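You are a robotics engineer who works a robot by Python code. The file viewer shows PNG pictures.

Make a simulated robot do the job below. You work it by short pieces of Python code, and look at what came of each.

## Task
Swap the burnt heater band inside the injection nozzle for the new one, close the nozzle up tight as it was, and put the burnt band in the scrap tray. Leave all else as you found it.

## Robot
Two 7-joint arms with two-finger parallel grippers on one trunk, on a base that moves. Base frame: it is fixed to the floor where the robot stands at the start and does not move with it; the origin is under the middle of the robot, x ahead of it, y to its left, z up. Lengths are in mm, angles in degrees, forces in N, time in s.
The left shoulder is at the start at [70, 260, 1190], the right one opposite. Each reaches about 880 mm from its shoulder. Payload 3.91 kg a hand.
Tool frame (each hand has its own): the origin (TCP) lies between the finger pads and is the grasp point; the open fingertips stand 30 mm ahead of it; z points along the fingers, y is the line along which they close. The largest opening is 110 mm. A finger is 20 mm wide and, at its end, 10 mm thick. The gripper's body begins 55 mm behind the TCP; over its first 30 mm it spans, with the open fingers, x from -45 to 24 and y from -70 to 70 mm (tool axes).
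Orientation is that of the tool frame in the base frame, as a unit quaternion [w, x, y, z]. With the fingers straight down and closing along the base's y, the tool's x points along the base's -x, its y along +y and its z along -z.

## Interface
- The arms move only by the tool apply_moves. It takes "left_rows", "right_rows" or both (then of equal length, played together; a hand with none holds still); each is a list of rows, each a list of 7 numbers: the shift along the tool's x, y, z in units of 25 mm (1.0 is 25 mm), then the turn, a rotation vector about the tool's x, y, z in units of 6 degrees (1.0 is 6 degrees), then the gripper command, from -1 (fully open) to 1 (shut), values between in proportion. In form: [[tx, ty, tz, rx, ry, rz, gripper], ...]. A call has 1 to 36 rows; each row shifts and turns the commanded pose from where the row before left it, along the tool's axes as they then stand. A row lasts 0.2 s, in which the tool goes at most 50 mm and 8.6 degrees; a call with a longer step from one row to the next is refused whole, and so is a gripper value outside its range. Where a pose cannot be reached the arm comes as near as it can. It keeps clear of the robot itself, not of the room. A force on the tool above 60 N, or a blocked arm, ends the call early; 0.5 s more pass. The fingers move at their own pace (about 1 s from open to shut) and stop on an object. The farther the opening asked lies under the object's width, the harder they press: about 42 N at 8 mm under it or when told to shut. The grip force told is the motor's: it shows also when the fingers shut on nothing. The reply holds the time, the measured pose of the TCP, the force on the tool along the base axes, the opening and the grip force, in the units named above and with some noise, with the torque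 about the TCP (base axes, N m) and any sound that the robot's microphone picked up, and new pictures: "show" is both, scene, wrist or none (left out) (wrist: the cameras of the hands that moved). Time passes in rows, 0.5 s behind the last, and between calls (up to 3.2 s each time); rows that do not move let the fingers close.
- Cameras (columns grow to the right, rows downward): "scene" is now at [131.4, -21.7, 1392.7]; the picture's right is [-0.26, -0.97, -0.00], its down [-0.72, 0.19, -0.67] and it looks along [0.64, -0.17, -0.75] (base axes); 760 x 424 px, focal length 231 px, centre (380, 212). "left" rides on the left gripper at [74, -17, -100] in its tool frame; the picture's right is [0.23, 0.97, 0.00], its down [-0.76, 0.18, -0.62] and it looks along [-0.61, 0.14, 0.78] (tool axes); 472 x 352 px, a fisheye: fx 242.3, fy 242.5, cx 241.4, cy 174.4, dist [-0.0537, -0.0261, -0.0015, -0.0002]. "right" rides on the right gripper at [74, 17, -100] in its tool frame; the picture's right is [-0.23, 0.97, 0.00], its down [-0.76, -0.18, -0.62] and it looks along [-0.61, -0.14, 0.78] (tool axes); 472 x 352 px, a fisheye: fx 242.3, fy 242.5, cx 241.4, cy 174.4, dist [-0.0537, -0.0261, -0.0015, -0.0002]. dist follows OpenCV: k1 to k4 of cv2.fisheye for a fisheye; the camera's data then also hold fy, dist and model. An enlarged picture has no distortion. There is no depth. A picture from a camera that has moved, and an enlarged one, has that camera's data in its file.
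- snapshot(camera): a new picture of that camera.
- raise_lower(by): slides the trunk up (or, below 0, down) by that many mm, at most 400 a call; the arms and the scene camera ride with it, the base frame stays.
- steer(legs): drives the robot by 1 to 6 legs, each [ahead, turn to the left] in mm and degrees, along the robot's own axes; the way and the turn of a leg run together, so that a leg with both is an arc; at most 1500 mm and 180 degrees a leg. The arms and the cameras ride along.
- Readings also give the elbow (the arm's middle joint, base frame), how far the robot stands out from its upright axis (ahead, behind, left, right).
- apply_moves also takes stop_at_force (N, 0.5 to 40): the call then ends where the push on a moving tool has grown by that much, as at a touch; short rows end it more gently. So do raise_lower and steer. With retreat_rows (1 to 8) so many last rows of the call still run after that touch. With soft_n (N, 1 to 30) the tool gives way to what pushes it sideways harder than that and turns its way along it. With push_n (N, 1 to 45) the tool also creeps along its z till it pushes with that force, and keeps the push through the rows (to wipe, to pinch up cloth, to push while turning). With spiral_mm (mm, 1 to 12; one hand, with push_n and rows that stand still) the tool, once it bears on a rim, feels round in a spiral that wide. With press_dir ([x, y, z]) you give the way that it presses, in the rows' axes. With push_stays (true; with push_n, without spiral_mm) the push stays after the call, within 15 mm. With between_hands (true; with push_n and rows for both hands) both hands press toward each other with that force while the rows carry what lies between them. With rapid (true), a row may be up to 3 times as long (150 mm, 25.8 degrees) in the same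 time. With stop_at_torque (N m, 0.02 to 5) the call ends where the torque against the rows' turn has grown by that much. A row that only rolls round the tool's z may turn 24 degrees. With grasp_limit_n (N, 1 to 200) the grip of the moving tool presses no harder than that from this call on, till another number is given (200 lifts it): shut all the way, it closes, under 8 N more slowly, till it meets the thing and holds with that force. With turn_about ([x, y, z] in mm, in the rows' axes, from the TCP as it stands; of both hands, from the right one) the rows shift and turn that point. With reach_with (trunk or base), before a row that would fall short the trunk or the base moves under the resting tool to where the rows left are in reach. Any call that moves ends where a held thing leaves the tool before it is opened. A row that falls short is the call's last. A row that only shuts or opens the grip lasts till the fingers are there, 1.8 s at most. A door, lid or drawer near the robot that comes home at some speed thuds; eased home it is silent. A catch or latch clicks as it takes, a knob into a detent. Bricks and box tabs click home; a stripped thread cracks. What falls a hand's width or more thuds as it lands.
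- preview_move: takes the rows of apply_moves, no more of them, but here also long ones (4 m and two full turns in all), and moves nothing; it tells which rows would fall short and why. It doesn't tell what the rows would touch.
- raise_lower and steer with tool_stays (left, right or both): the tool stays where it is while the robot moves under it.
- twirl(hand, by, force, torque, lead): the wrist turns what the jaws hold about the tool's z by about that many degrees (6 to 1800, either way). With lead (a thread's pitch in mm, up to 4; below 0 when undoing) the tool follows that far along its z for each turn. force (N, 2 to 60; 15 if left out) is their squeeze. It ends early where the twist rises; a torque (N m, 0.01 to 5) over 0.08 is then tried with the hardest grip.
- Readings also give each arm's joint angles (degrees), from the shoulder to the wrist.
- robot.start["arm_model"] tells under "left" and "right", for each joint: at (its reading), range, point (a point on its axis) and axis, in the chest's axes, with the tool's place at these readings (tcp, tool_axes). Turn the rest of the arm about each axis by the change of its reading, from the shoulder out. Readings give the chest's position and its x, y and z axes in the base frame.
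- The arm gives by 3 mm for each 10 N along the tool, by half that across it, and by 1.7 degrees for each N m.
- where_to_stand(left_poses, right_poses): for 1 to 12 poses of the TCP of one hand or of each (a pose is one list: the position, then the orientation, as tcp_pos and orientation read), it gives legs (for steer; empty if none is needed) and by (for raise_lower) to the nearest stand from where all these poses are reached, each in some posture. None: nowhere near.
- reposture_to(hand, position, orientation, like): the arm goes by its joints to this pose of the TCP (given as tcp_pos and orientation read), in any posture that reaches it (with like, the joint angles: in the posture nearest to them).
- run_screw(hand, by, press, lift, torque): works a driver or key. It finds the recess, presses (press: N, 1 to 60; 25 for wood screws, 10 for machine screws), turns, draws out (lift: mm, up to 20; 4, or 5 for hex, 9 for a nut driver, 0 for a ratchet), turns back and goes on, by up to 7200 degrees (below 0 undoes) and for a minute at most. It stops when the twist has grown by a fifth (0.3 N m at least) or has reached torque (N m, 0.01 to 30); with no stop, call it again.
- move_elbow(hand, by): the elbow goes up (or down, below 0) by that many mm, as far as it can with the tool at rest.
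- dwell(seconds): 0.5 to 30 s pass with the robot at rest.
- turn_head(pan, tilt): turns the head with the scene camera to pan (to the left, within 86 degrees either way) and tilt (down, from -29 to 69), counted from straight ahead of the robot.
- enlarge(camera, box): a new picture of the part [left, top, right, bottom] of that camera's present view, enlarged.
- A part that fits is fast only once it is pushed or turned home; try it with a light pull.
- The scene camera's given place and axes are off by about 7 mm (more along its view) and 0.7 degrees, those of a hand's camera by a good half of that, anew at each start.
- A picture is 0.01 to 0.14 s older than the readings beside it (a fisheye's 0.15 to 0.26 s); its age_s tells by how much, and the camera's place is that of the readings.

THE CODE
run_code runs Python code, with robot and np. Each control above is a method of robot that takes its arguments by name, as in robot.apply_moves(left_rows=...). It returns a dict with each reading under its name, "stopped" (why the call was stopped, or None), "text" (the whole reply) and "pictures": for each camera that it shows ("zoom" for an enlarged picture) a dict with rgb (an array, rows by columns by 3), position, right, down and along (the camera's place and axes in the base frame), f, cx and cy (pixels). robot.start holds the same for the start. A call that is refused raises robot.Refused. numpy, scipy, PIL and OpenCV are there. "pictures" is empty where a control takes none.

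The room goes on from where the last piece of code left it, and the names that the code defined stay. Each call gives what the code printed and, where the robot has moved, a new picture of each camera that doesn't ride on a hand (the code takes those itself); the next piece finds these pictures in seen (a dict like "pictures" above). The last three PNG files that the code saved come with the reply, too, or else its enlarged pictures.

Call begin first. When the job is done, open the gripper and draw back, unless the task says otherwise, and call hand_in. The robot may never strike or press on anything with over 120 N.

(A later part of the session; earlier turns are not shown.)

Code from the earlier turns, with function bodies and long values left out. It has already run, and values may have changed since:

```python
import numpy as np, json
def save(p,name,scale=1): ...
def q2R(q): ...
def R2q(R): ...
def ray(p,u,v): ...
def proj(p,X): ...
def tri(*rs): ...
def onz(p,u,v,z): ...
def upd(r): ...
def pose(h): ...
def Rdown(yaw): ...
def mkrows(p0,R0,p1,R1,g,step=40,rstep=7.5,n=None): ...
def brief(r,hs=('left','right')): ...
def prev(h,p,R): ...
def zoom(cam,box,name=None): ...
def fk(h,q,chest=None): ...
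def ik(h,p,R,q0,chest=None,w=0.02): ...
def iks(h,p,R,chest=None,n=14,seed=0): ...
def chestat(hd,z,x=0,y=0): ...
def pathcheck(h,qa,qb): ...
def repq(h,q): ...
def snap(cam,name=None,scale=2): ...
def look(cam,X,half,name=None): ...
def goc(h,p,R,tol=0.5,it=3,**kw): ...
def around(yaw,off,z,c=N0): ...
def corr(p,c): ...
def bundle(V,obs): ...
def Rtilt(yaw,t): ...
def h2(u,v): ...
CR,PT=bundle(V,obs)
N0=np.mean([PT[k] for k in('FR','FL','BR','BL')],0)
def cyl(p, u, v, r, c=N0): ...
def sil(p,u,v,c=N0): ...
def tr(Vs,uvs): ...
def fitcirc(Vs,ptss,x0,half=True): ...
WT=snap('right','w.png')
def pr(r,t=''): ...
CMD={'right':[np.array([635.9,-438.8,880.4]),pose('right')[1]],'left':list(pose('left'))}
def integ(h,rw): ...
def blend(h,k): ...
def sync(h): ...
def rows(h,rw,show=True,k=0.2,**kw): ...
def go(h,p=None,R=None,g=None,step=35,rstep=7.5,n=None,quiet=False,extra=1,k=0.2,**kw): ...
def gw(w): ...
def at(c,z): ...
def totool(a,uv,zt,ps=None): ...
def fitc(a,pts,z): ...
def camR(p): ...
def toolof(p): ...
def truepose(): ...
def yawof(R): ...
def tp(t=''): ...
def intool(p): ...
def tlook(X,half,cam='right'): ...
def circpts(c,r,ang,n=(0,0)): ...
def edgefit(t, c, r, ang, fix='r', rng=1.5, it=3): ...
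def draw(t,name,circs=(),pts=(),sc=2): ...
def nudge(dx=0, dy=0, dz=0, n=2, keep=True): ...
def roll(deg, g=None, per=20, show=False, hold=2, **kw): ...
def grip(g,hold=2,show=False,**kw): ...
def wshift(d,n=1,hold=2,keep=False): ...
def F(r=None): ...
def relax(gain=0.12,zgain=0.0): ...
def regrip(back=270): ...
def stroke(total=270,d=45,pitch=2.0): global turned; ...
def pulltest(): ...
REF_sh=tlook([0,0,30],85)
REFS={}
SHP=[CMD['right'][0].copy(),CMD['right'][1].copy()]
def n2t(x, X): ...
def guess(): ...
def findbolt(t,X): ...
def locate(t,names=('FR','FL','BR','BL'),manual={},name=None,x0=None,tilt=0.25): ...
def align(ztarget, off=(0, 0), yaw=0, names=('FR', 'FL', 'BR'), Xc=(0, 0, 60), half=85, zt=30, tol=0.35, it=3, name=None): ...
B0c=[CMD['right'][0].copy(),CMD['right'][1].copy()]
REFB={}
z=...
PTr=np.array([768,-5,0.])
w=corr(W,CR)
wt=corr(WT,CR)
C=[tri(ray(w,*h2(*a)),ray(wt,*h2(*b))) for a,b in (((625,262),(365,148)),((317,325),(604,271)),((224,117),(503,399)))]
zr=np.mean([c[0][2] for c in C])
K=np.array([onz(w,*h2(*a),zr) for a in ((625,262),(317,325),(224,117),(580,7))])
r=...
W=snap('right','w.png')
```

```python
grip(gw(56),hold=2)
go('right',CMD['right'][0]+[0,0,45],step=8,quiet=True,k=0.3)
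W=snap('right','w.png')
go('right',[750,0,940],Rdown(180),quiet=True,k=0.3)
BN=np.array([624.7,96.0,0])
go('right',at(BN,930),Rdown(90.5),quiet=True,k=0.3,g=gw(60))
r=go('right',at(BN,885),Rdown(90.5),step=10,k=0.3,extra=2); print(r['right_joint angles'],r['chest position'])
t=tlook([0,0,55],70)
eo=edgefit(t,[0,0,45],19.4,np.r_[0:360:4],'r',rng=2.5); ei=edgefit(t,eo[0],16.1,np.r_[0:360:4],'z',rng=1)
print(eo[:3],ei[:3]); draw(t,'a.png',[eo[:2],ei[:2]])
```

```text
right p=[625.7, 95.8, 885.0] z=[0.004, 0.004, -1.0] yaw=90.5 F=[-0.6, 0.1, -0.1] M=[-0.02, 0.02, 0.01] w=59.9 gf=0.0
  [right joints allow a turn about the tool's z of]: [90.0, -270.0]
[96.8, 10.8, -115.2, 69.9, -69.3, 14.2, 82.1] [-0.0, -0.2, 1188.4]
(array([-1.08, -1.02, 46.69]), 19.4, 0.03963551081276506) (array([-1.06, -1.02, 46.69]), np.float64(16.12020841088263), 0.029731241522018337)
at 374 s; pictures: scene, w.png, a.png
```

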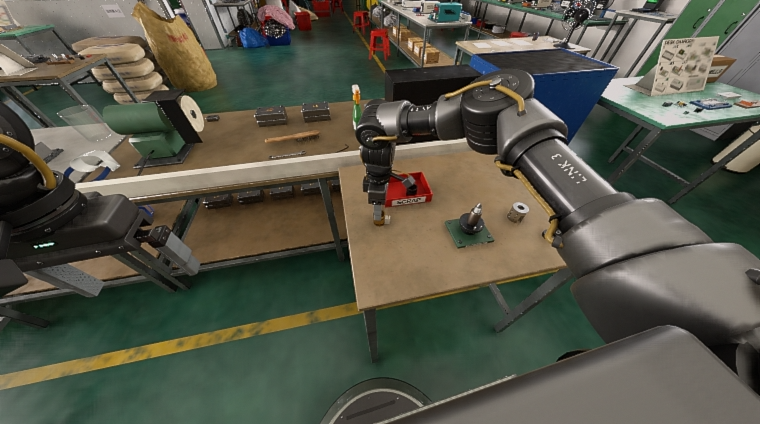

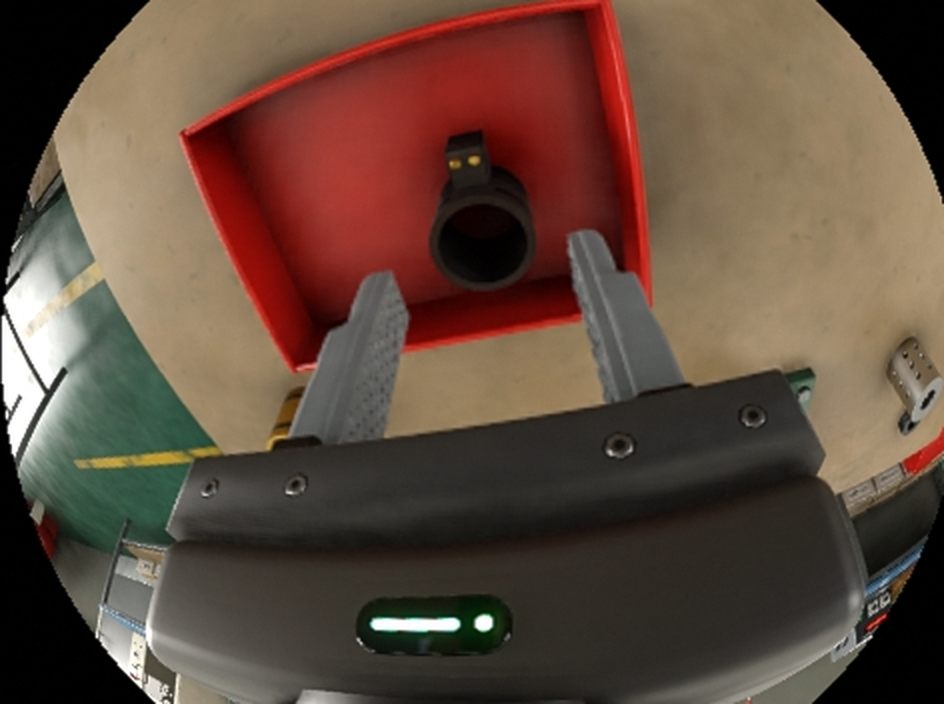

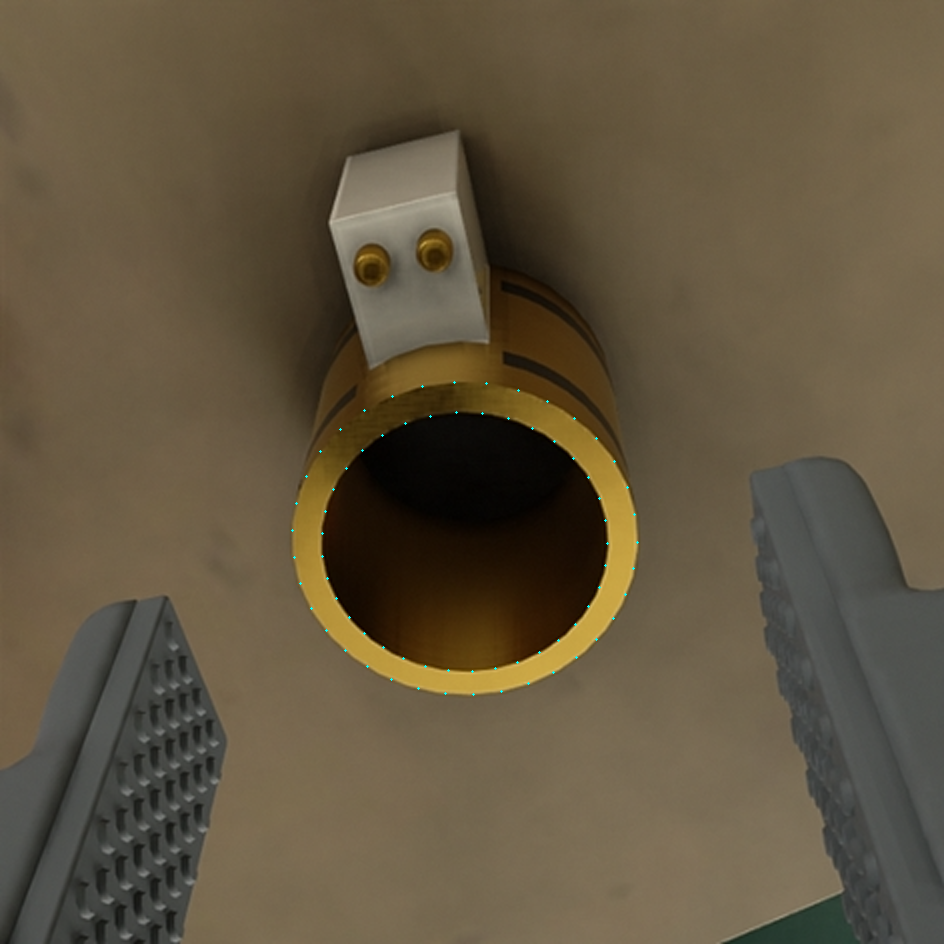

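```python
def blockang(t,c,uvs,dz):
    X=np.array([onz(t,*h2(*uv),c[2]+dz) for uv in uvs]); m=X.mean(0)-c; d=X[1]-X[0]
    print('  pts',X.round(2).tolist(),'angle by place %.2f'%np.degrees(np.arctan2(m[1],m[0])),'by edge %.2f'%np.degrees(np.arctan2(-d[0],d[1])),'len %.2f'%np.linalg.norm(d))
blockang(t,eo[0],[(329,222),(457,193)],12); blockang(t,eo[0],[(347,158),(459,130)],39); blockang(t,eo[0],[(372,269),(435,254)],9.5)
nudge(eo[0][0]+0.4,eo[0][1])
r=go('right',at(CMD['right'][0],850),CMD['right'][1],step=4,k=0,stop_at_force=4,extra=2)
t=tlook([0,0,30],80)
eo=edgefit(t,[0,0,10.5],19.4,np.r_[0:360:4],'r',rng=2.5); print(eo[:3]); draw(t,'a.png',[eo[:2]])
```

```text
pts [[33.35, -7.76, 58.69], [33.13, 6.09, 58.69]] angle by place 0.31 by edge 0.91 len 13.86
  pts [[33.13, -7.87, 85.69], [33.13, 5.98, 85.69]] angle by place 0.12 by edge 0.04 len 13.85
  pts [[28.36, -4.27, 56.19], [28.36, 2.61, 56.19]] angle by place 0.37 by edge 0.02 len 6.89
right p=[626.4, 96.6, 849.3] z=[0.003, 0.003, -1.0] yaw=90.5 F=[-0.2, 0.1, -0.2] M=[0.0, -0.03, -0.02] w=59.9 gf=0.0
  [right joints allow a turn about the tool's z of]: [100.0, -270.0]
(array([-0.99,  0.12, 12.89]), 19.4, 0.03810081056878545)
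at 378 s; pictures: scene, a.png
```

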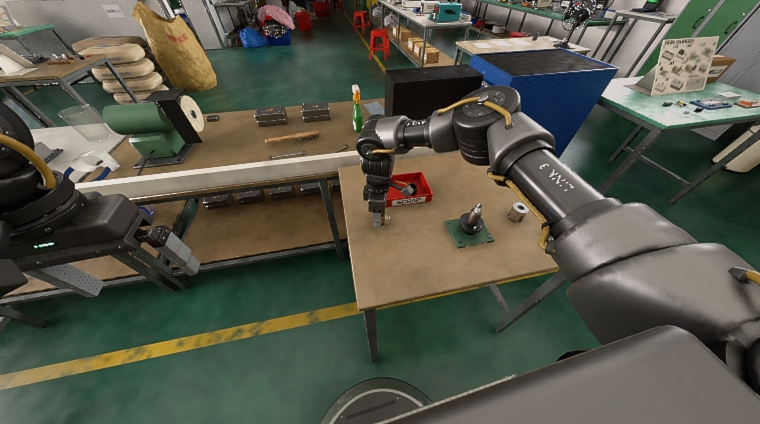

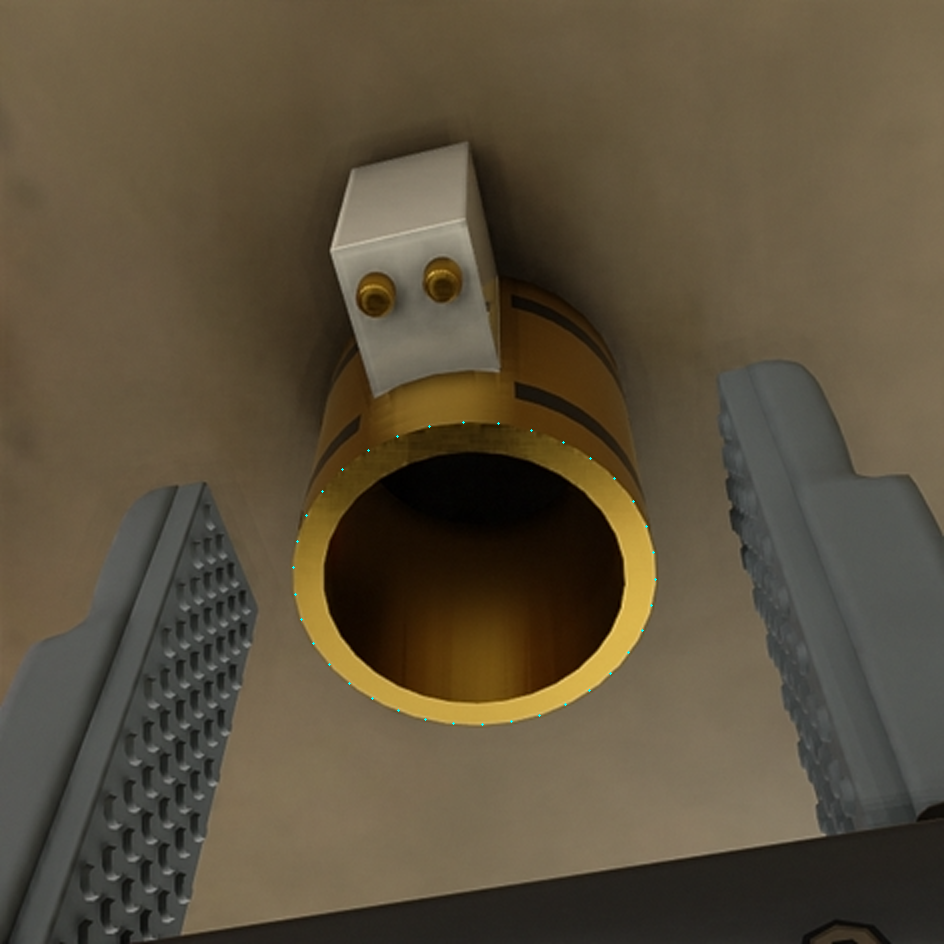

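```python
nudge(0,0,1.5,keep=False)
r=grip(1,hold=5,show=True); print(F())
r=go('right',CMD['right'][0]+[0,0,20],step=4,k=0,extra=3); print(F())
go('right',at(BN,990),Rdown(80),quiet=True,k=0.2,step=25)
go('right',at(N0,995),Rdown(19.4),quiet=True,k=0.2,step=25)
r=go('right',at(N0,990),Rdown(19.4),k=0.2,extra=2); print(r['right_joint angles'])
t=tlook([0,0,55],85); x=locate(t,names=('FR','FL','BL'),name='a.png'); Tn=t
eo=edgefit(t,[0,0,10.5],19.3,np.r_[0:360:4],'r',rng=2.5); print(eo[:3])
eo_old=edgefit(REFB[995],[0,0,10.5],19.3,np.r_[80:280:4],'r',rng=1.5); print('old',eo_old[:3])
```

```text
right p=[625.7, 95.0, 848.9] z=[0.0, -0.0, -1.0] yaw=90.4 F=[-0.5, -0.7, -0.4] M=[0.0, 0.01, 0.01] w=38.8 gf=24.2
  [right joints allow a turn about the tool's z of]: [100.0, -270.0]
[-0.11 -0.15  0.46]
right p=[624.9, 95.8, 868.2] z=[0.0, -0.0, -1.0] yaw=90.4 F=[-0.4, -0.4, -0.6] M=[0.02, -0.02, -0.02] w=38.8 gf=23.6
  [right joints allow a turn about the tool's z of]: [100.0, -270.0]
[ 0.19  0.09 -1.12]
right p=[620.3, -190.7, 990.1] z=[-0.006, -0.001, -1.0] yaw=19.2 F=[1.0, 0.0, -0.3] M=[-0.01, 0.0, 0.01] w=38.8 gf=24.3
  [right joints allow a turn about the tool's z of]: [30.0, -310.0]
[119.8, 50.5, -125.1, 102.7, -75.1, 15.8, 141.4]
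tool in nozzle frame [ -1.39   0.7  988.85  -0.02   0.08   0.05] res {'FR': [-0.0, -0.0], 'FL': [0.0, 0.2], 'BL': [-0.0, -0.3]} area {'FR': np.float64(4.49), 'FL': np.float64(5.16), 'BL': np.float64(3.52)}
(array([-0.71, -0.2 , 10.96]), 19.3, 0.048666829350825225)
old (array([-0.66, -0.26, 12.01]), 19.3, 0.03635401742380395)
at 388 s; pictures: scene, a.png
```

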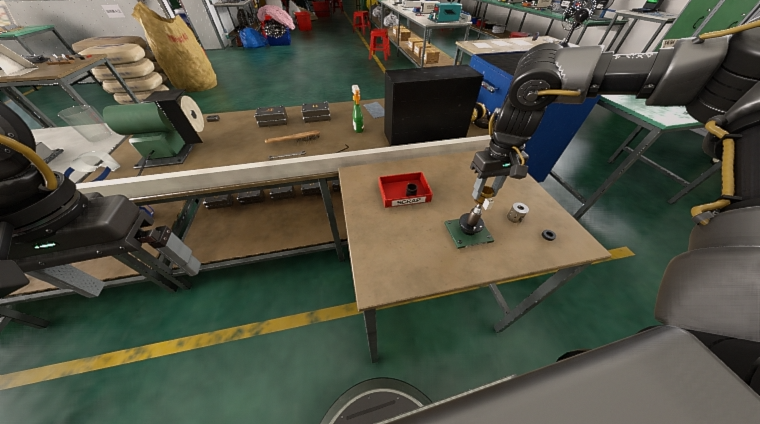

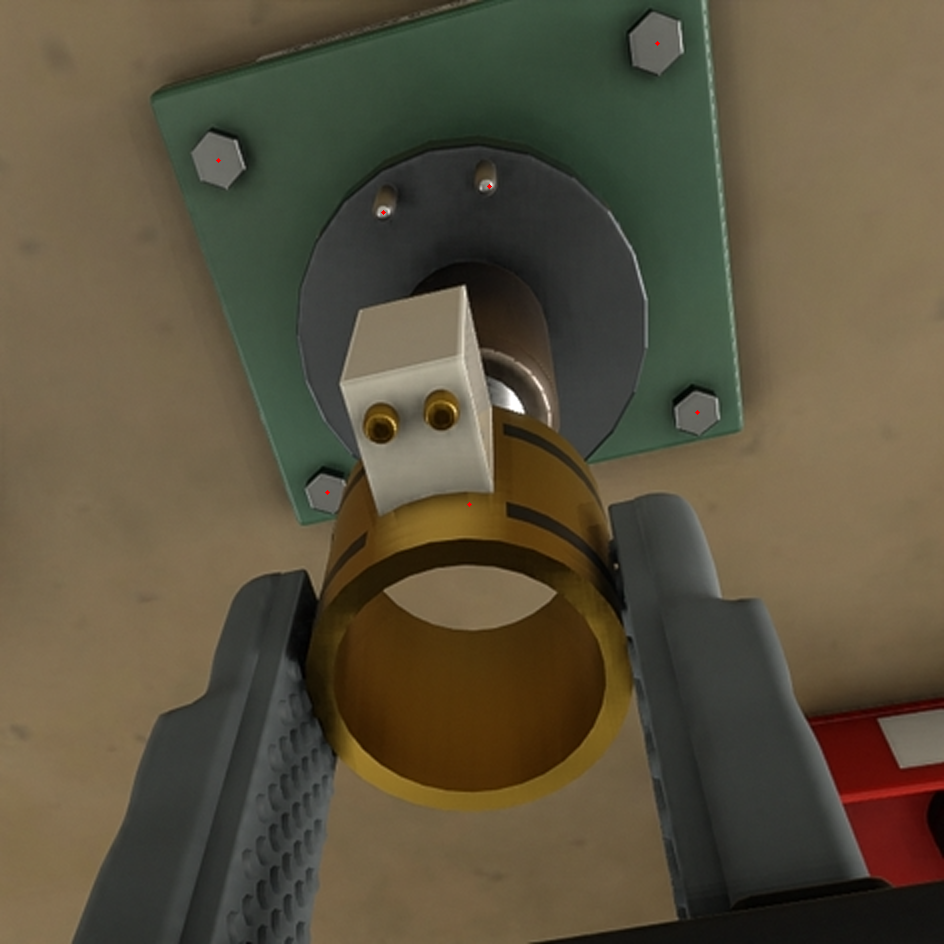

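```python
x,t=align(985,off=(-0.3,0),yaw=0.3,names=('FR','FL','BL'),Xc=(0,0,55),zt=50,it=1)
r=go('right',at(CMD['right'][0],953),CMD['right'][1],step=3,k=0,stop_at_force=4,extra=2)
x,t=align(952,off=(-0.3,0),yaw=0.3,names=('FR','FL','BL'),Xc=(0,0,55),zt=50,it=3,tol=0.4)
r=go('right',at(CMD['right'][0],938),CMD['right'][1],step=1,k=0,stop_at_force=4,extra=3); print(F())
t=tlook([0,0,55],85); x=locate(t,names=('FR','FL','BL'),name='a.png')
```

```text
tool in nozzle frame [ -1.4    0.7  988.85  -0.02   0.08   0.05] res {'FR': [-0.0, -0.0], 'FL': [0.0, 0.2], 'BL': [-0.0, -0.2]} area {'FR': np.float64(4.49), 'FL': np.float64(5.18), 'BL': np.float64(3.52)}
tool in nozzle frame [ -0.4   -1.23 985.72   0.01   0.07   0.58] res {'FR': [-0.1, -0.1], 'FL': [0.0, 0.2], 'BL': [0.1, -0.2]} area {'FR': np.float64(4.51), 'FL': np.float64(5.2), 'BL': np.float64(3.48)}
  left over [-0.18  1.22  0.72] -0.28
right p=[623.5, -192.7, 952.7] z=[-0.006, 0.001, -1.0] yaw=19.9 F=[0.1, 0.7, -1.1] M=[0.01, -0.03, -0.01] w=38.8 gf=24.5
  [right joints allow a turn about the tool's z of]: [30.0, -310.0]
tool in nozzle frame [  0.62  -1.12 953.51   0.     0.09   0.56] res {'FR': [-0.2, -0.0], 'FL': [0.1, 0.2], 'BL': [0.1, -0.2]} area {'FR': np.float64(4.4), 'FL': np.float64(5.08), 'BL': np.float64(3.34)}
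tool in nozzle frame [ -0.65   0.28 952.22  -0.     0.09   0.07] res {'FR': [-0.2, -0.1], 'FL': [0.1, 0.2], 'BL': [0.1, -0.2]} area {'FR': np.float64(4.36), 'FL': np.float64(5.08), 'BL': np.float64(3.33)}
tool in nozzle frame [ -0.29   0.1  951.19  -0.02   0.08   0.54] res {'FR': [-0.1, -0.1], 'FL': [0.0, 0.2], 'BL': [0.1, -0.3]} area {'FR': np.float64(4.43), 'FL': np.float64(5.07), 'BL': np.float64(3.31)}
  left over [-0.06 -0.09 -0.81] -0.24
right p=[621.9, -191.0, 938.2] z=[-0.006, -0.001, -1.0] yaw=19.8 F=[-0.3, 0.0, -0.9] M=[0.0, -0.01, 0.0] w=38.8 gf=24.8
  [right joints allow a turn about the tool's z of]: [30.0, -310.0]
[ 0.3  -0.12 -0.83]
tool in nozzle frame [ -0.36  -0.08 938.71  -0.01   0.09   0.53] res {'FR': [-0.2, -0.1], 'FL': [0.1, 0.2], 'BL': [0.2, -0.2]} area {'FR': np.float64(4.3), 'FL': np.float64(5.0), 'BL': np.float64(3.27)}
at 397 s; pictures: scene, a.png
```

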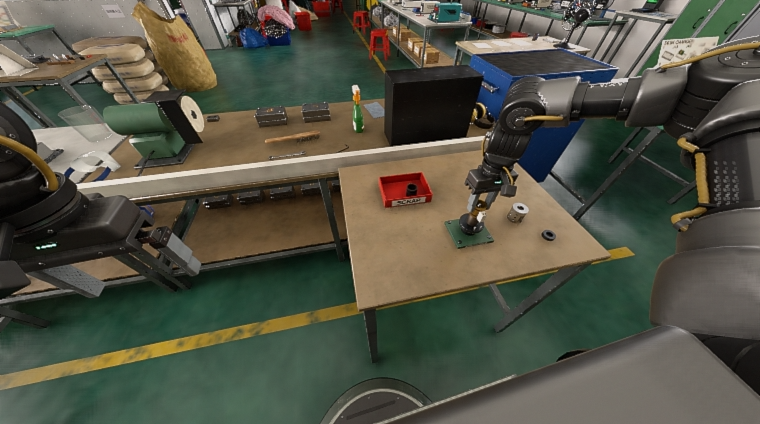

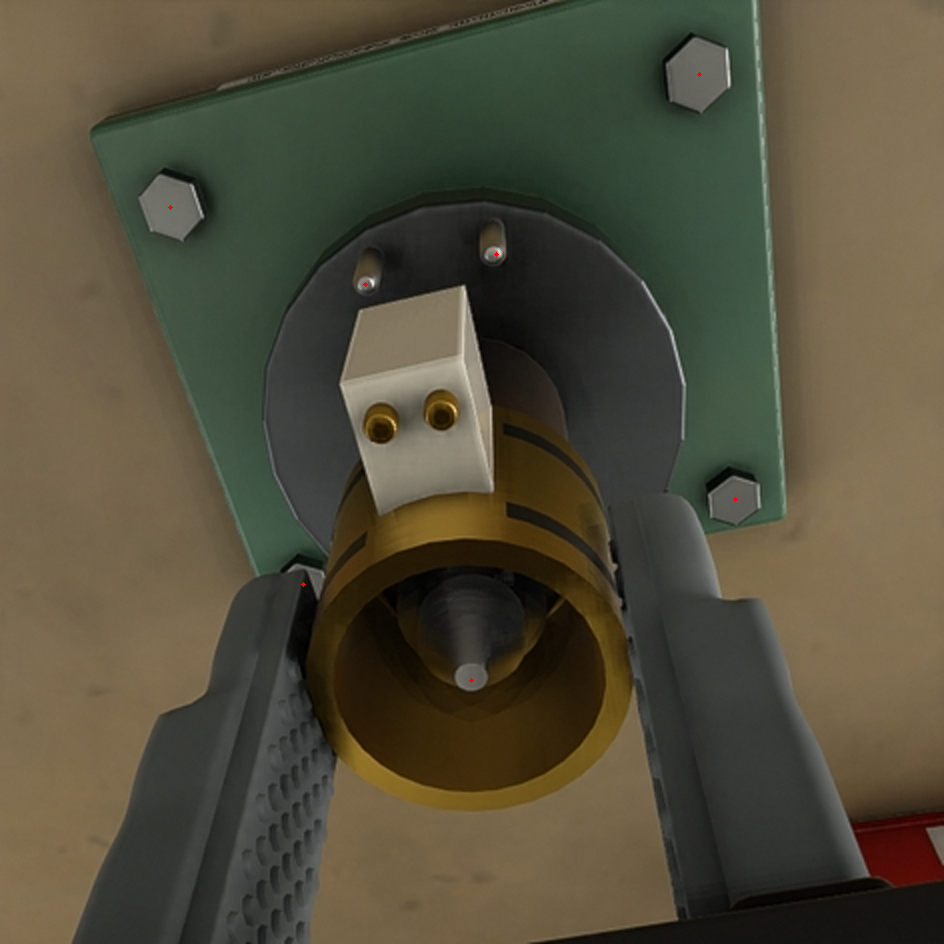

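```python
r=go('right',at(CMD['right'][0],917),CMD['right'][1],step=1.5,k=0,stop_at_force=4,extra=3); print(F())
t=tlook([0,0,55],85); x=locate(t,names=('FR','FL'),name='a.png')
if not r['stopped']:
    r=go('right',at(CMD['right'][0],894),CMD['right'][1],step=0.8,k=0,stop_at_force=4,extra=0)
    r=rows('right',[[0,0,0,0,0,0,1]]*3,show=False,k=0); print(F())
    t=tlook([0,0,45],85); x=locate(t,names=('FR','FL'),name='b.png')
```

```text
right p=[621.3, -191.5, 917.0] z=[-0.006, -0.001, -1.0] yaw=19.8 F=[-2.0, 0.0, -1.3] M=[-0.02, 0.02, 0.02] w=38.8 gf=24.1
  [right joints allow a turn about the tool's z of]: [30.0, -310.0]
[-0.78  0.24 -0.62]
tool in nozzle frame [ -0.27  -0.13 918.8   -0.01   0.05   0.45] res {'FR': [-0.1, 0.0], 'FL': [0.1, -0.0]} area {'FR': np.float64(4.21), 'FL': np.float64(4.88)}
STOPPED: stopped in row 28 (right hand): the force on the tool changed by as much as was asked; the commanded pose now lies on the row's line, as far along as the tool got
right p=[621.2, -189.8, 899.2] z=[-0.006, -0.001, -1.0] yaw=19.8 F=[0.1, -0.7, 0.2] M=[0.0, -0.05, 0.03] w=38.8 gf=24.3
  [right joints allow a turn about the tool's z of]: [30.0, -310.0]
[-0.48 -0.33  0.76]
tool in nozzle frame [ -0.34  -0.01 900.31  -0.02   0.04   0.47] res {'FR': [-0.1, 0.0], 'FL': [0.1, -0.0]} area {'FR': np.float64(4.13), 'FL': np.float64(4.8)}
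at 408 s; pictures: scene, a.png, b.png
```

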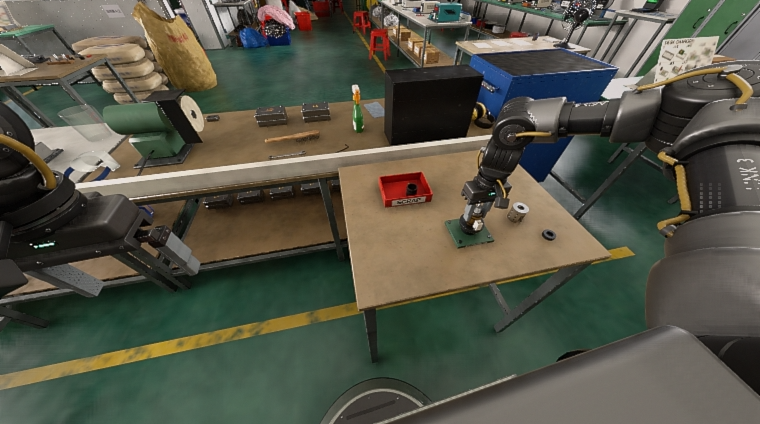

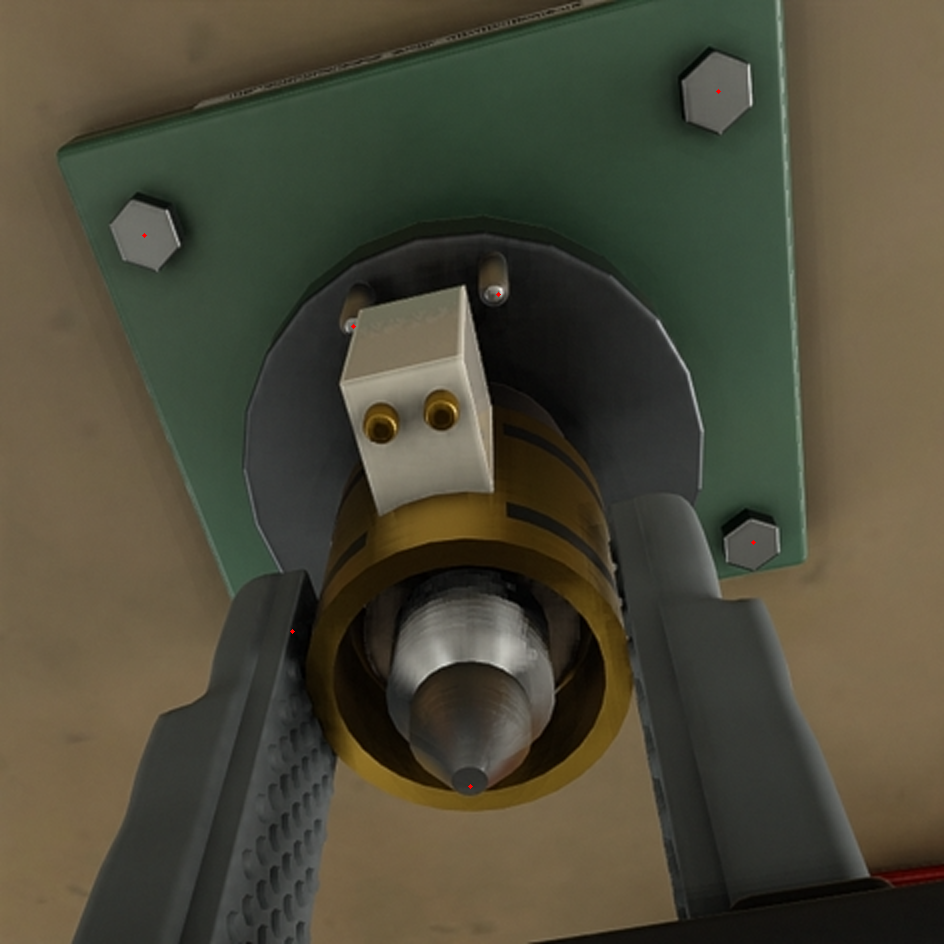

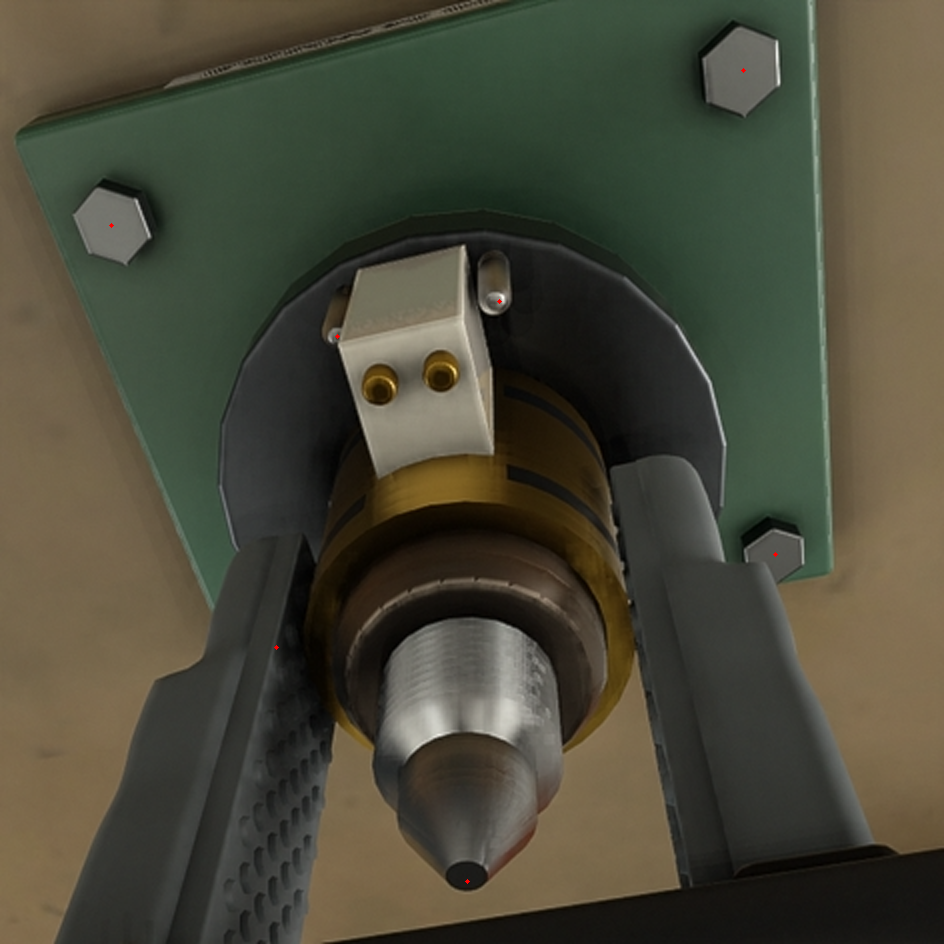

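```python
grip(gw(58),hold=2)
go('right',at(CMD['right'][0],960),CMD['right'][1],step=6,k=0.2,quiet=True,extra=2)
t=tlook([0,0,65],75); x=locate(t,names=('FR','FL','BR'),name='a.png'); T_new=t
go('right',at(N0,985),Rdown(19.4),quiet=True,k=0.3,g=gw(66))
go('right',at(SHP[0],985),Rdown(19.4),quiet=True,k=0.3)
r=go('right',at(SHP[0],895),Rdown(19.4),k=0.3,step=15,extra=2)
t=tlook([0,0,55],70); e=edgefit(t,[0,0,45],22.7,np.r_[0:360:4],'r',rng=3.5); print(e[:3]); draw(t,'b.png',[e[:2]])
```

```text
tool in nozzle frame [ -0.04   0.01 958.56   0.02   0.05   0.58] res {'FR': [-0.0, 0.0], 'BR': [0.0, -0.0]} area {'FR': np.float64(4.42), 'BR': np.float64(3.01)}
right p=[700.5, -354.2, 894.5] z=[0.002, 0.0, -1.0] yaw=19.5 F=[0.3, 0.4, -0.2] M=[0.01, 0.0, 0.0] w=65.8 gf=0.0
  [right joints allow a turn about the tool's z of]: [70.0, -280.0]
(array([-0.83, -1.12, 43.33]), 22.7, 0.047136639668881486)
at 417 s; pictures: scene, a.png, b.png
```

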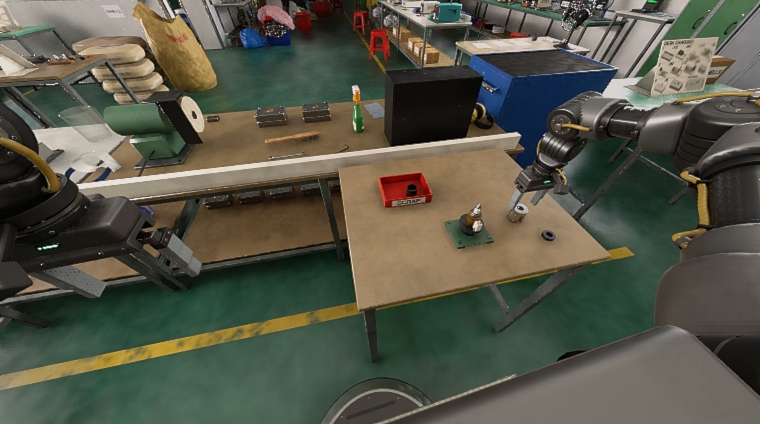

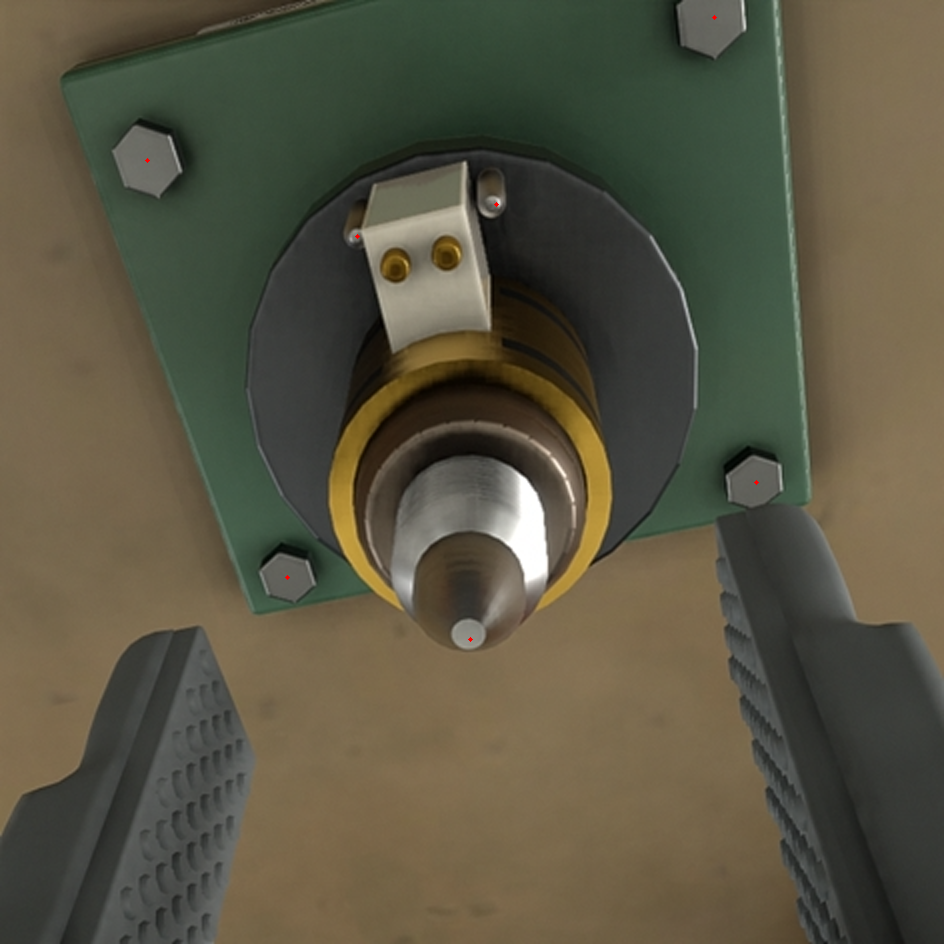

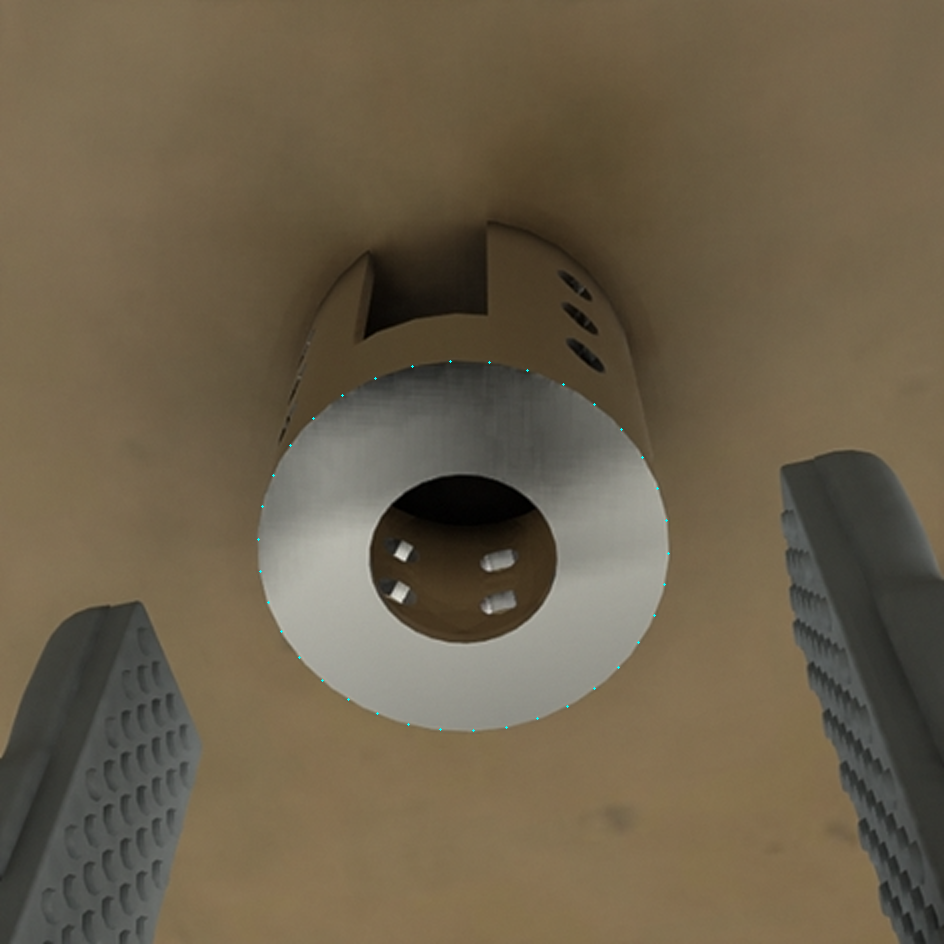

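```python
nudge(e[0][0]+0.6,e[0][1])
r=go('right',CMD['right'][0]-[0,0,e[0][2]-5.5],CMD['right'][1],step=4,k=0,stop_at_force=4,extra=2)
t=tlook([0,0,30],85); e=edgefit(t,[-0.6,0,6],22.7,np.r_[0:360:4],'r',rng=2.5); print(e[:3])
if abs(e[0][1])>0.5 or abs(e[0][0]+0.6)>0.8: nudge(e[0][0]+0.6,e[0][1])
r=grip(1,hold=5,show=True,grasp_limit_n=35); print(F())
r=go('right',CMD['right'][0]+[0,0,20],step=4,k=0,extra=3,quiet=True); print(F())
go('right',at(SHP[0],1000),Rdown(19.4),quiet=True,k=0.2,step=25)
r=go('right',at(N0,1000),Rdown(19.4),k=0.2,step=25,extra=2)
t=tlook([0,0,55],85); x=locate(t,names=('FR','FL','BL'),name='a.png')
e=edgefit(t,[-0.6,0,6],22.7,np.r_[0:360:4],'r',rng=2); print('now',e[:3])
print('before',edgefit(REFS[1000],[-0.6,0,6],22.7,np.r_[0:360:4],'r',rng=2)[:3])
x=locate(REF_sh,names=('FR',),manual=dict(tip=(469,775),pL=(500,217),pR=(342,254)),x0=np.array([0,0,906,0,0,0.]))
```

```text
right p=[701.6, -354.7, 855.5] z=[0.002, 0.0, -1.0] yaw=19.3 F=[0.5, 0.2, 0.2] M=[0.01, 0.0, 0.01] w=65.8 gf=0.1
  [right joints allow a turn about the tool's z of]: [70.0, -280.0]
(array([-0.25, -0.06,  7.08]), 22.7, 0.041054964215330614)
right p=[703.3, -354.0, 856.2] z=[0.002, 0.0, -1.0] yaw=19.3 F=[-0.1, 0.3, -0.2] M=[-0.01, 0.01, -0.01] w=46.3 gf=31.8
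  [right joints allow a turn about the tool's z of]: [70.0, -280.0]
[-0.18 -0.1   0.09]
[-0.19 -0.08 -1.45]
right p=[622.3, -192.6, 998.2] z=[0.002, 0.002, -1.0] yaw=19.3 F=[0.3, -0.1, -0.4] M=[-0.03, 0.01, 0.0] w=46.3 gf=31.5
  [right joints allow a turn about the tool's z of]: [30.0, -310.0]
tool in nozzle frame [  0.04  -0.8  997.87   0.03   0.03   0.07] res {'FR': [0.0, -0.1], 'FL': [-0.1, 0.1], 'BL': [0.1, -0.0]} area {'FR': np.float64(4.61), 'FL': np.float64(5.31), 'BL': np.float64(3.56)}
now (array([-0.03, -0.07,  7.41]), 22.7, 0.04167396115147781)
before (array([-0.65, -0.12,  6.12]), 22.7, 0.056586125949344535)
tool in nozzle frame [ -1.12   0.16 907.53  -0.31  -0.11   0.09] res {'FR': [-0.4, 0.3], 'tip': [-0.1, -0.0], 'pL': [0.3, 0.3], 'pR': [0.1, -0.5]} area {'FR': np.float64(4.18)}
at 428 s; pictures: scene, a.png
```

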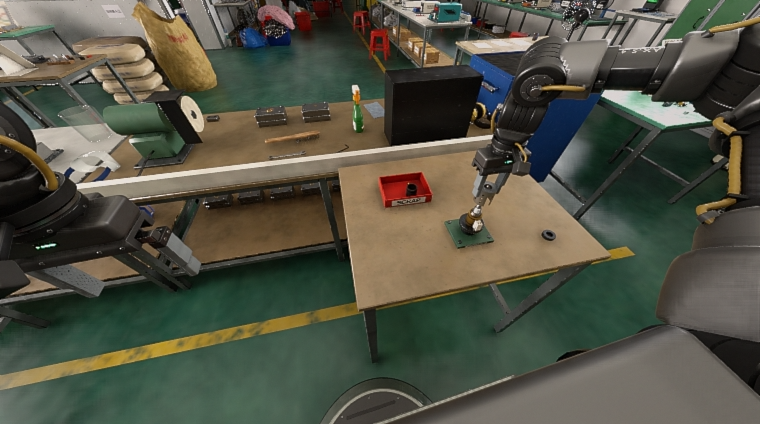

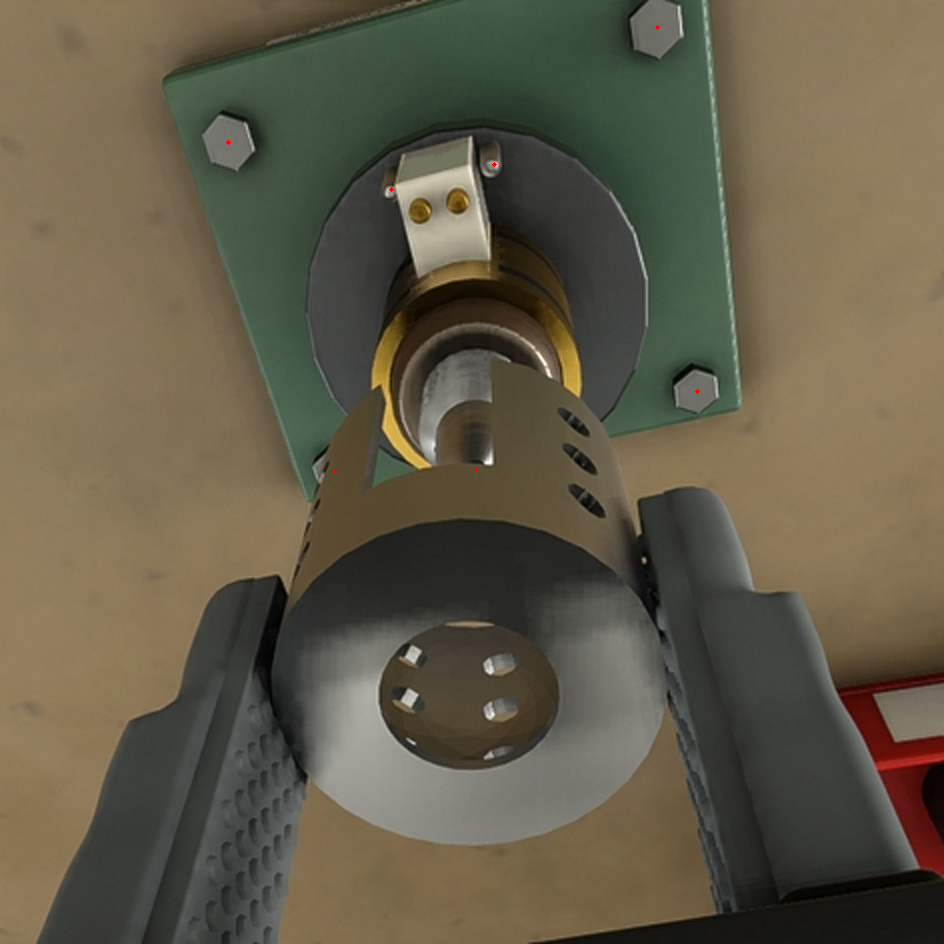

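```python
print('now'); blockang(t,e[0],[(381,386),(493,360)],50)
print('before'); blockang(REFS[1000],np.array([-0.65,-0.12,6.12]),[(384,396),(497,369)],50)
x,t=align(995,off=(-0.1,0),yaw=0.0,names=('FR','FL','BL'),Xc=(0,0,55),zt=57,it=1)
r=go('right',at(CMD['right'][0],954),CMD['right'][1],step=3,k=0,stop_at_force=4,extra=2)
x,t=align(953,off=(-0.1,0),yaw=0.0,names=('FR','FL','BL'),Xc=(0,0,55),zt=57,it=3,tol=0.4)
r=go('right',at(CMD['right'][0],940),CMD['right'][1],step=1,k=0,stop_at_force=4,extra=3); print(F())
t=tlook([0,0,55],85); x=locate(t,names=('FR','FL'),name='a.png')
```

```text
now
  pts [[20.64, -8.19, 57.41], [20.66, 7.84, 57.41]] angle by place -0.29 by edge -0.07 len 16.03
before
  pts [[19.62, -7.95, 56.12], [19.77, 8.19, 56.12]] angle by place 0.67 by edge -0.51 len 16.14
tool in nozzle frame [  0.03  -0.8  997.88   0.03   0.03   0.08] res {'FR': [-0.0, -0.1], 'FL': [-0.1, 0.1], 'BL': [0.1, -0.0]} area {'FR': np.float64(4.61), 'FL': np.float64(5.31), 'BL': np.float64(3.55)}
tool in nozzle frame [ -0.44  -1.08 995.23   0.03   0.01   0.05] res {'FR': [0.0, -0.1], 'FL': [-0.1, 0.1], 'BL': [0.1, -0.1]} area {'FR': np.float64(4.6), 'FL': np.float64(5.22), 'BL': np.float64(3.52)}
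  left over [-0.35  1.06  0.23] -0.05
right p=[621.5, -191.6, 956.7] z=[0.002, 0.0, -1.0] yaw=19.3 F=[-0.6, 0.3, -0.6] M=[0.03, -0.01, 0.0] w=46.3 gf=31.9
  [right joints allow a turn about the tool's z of]: [30.0, -310.0]
tool in nozzle frame [ -0.59  -0.69 956.97   0.01   0.03   0.02] res {'FR': [-0.1, -0.1], 'FL': [-0.1, 0.1], 'BL': [0.2, -0.0]} area {'FR': np.float64(4.38), 'FL': np.float64(5.1), 'BL': np.float64(3.33)}
tool in nozzle frame [  0.22  -0.1  952.49   0.01  -0.     0.03] res {'FR': [-0.1, -0.1], 'FL': [-0.1, 0.1], 'BL': [0.2, -0.0]} area {'FR': np.float64(4.39), 'FL': np.float64(5.07), 'BL': np.float64(3.36)}
  left over [ 0.33  0.09 -0.51] -0.03
right p=[622.2, -192.1, 938.2] z=[0.002, 0.0, -1.0] yaw=19.3 F=[-0.2, -0.1, -1.6] M=[-0.06, -0.02, -0.02] w=46.3 gf=31.4
  [right joints allow a turn about the tool's z of]: [30.0, -310.0]
[ 0.05 -0.11 -1.56]
tool in nozzle frame [  0.44  -0.29 938.3    0.01   0.02  -0.02] res {'FR': [-0.0, 0.0], 'FL': [0.0, -0.0]} area {'FR': np.float64(4.35), 'FL': np.float64(5.07)}
at 437 s; pictures: scene, a.png
```

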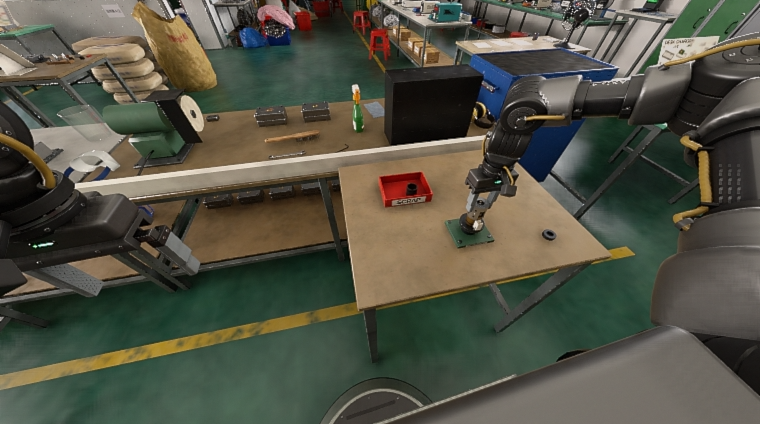

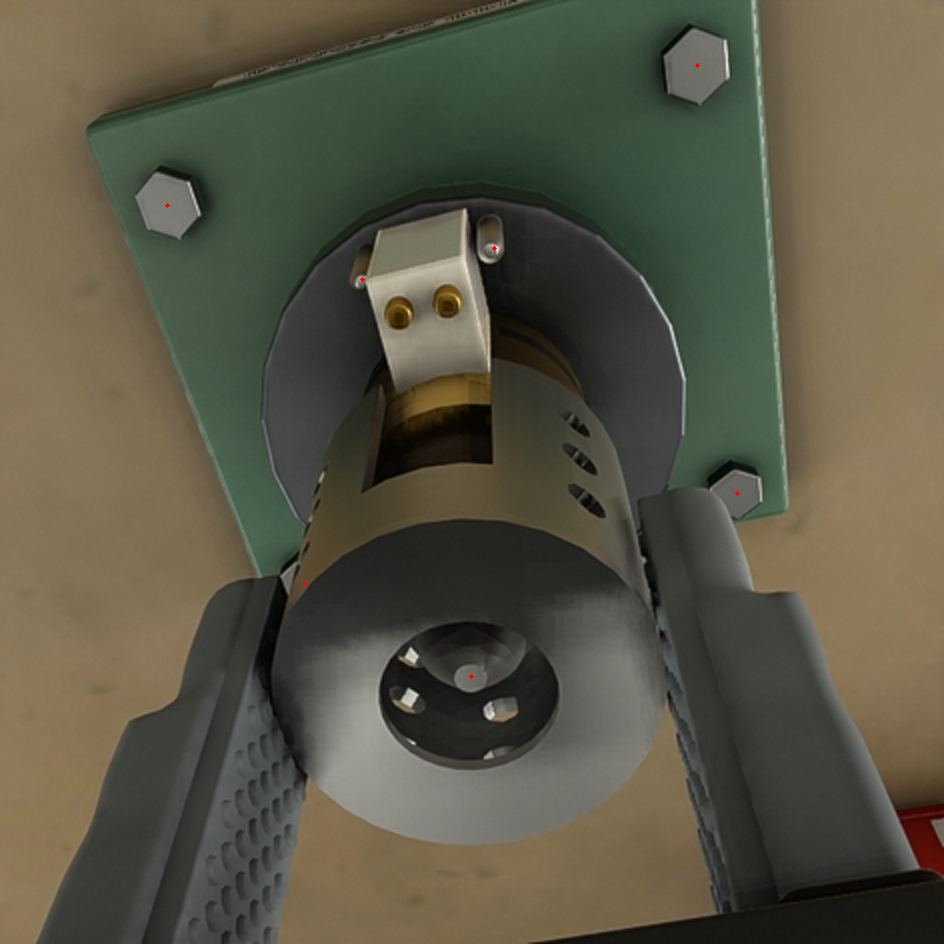

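```python
r=go('right',at(CMD['right'][0],927),CMD['right'][1],step=0.8,k=0,stop_at_force=4,extra=3); print(F())
if not r['stopped']:
    r=go('right',at(CMD['right'][0],902),CMD['right'][1],step=0.8,k=0,stop_at_force=4,extra=0)
    r=rows('right',[[0,0,0,0,0,0,1]]*3,show=False,k=0); print(F())
t=tlook([0,0,45],85); x=locate(t,names=('FR','FL'),name='b.png')
```

```text
right p=[621.7, -191.2, 924.3] z=[0.002, 0.0, -1.0] yaw=19.3 F=[-0.4, -1.2, -2.4] M=[-0.01, -0.03, 0.02] w=46.3 gf=31.5
  [right joints allow a turn about the tool's z of]: [30.0, -310.0]
[-0.02 -0.1  -1.16]
STOPPED: stopped in row 26 (right hand): the force on the tool changed by as much as was asked; the commanded pose now lies on the row's line, as far along as the tool got
right p=[622.0, -191.7, 905.6] z=[0.002, 0.0, -1.0] yaw=19.3 F=[-0.6, -0.3, 1.0] M=[0.03, 0.01, 0.0] w=46.3 gf=31.7
  [right joints allow a turn about the tool's z of]: [30.0, -310.0]
[ 0.01 -0.3   0.43]
tool in nozzle frame [  0.77  -0.3  907.22  -0.01   0.04  -0.01] res {'FR': [-0.1, 0.0], 'FL': [0.1, -0.0]} area {'FR': np.float64(4.19), 'FL': np.float64(4.86)}
at 447 s; pictures: scene, b.png
```

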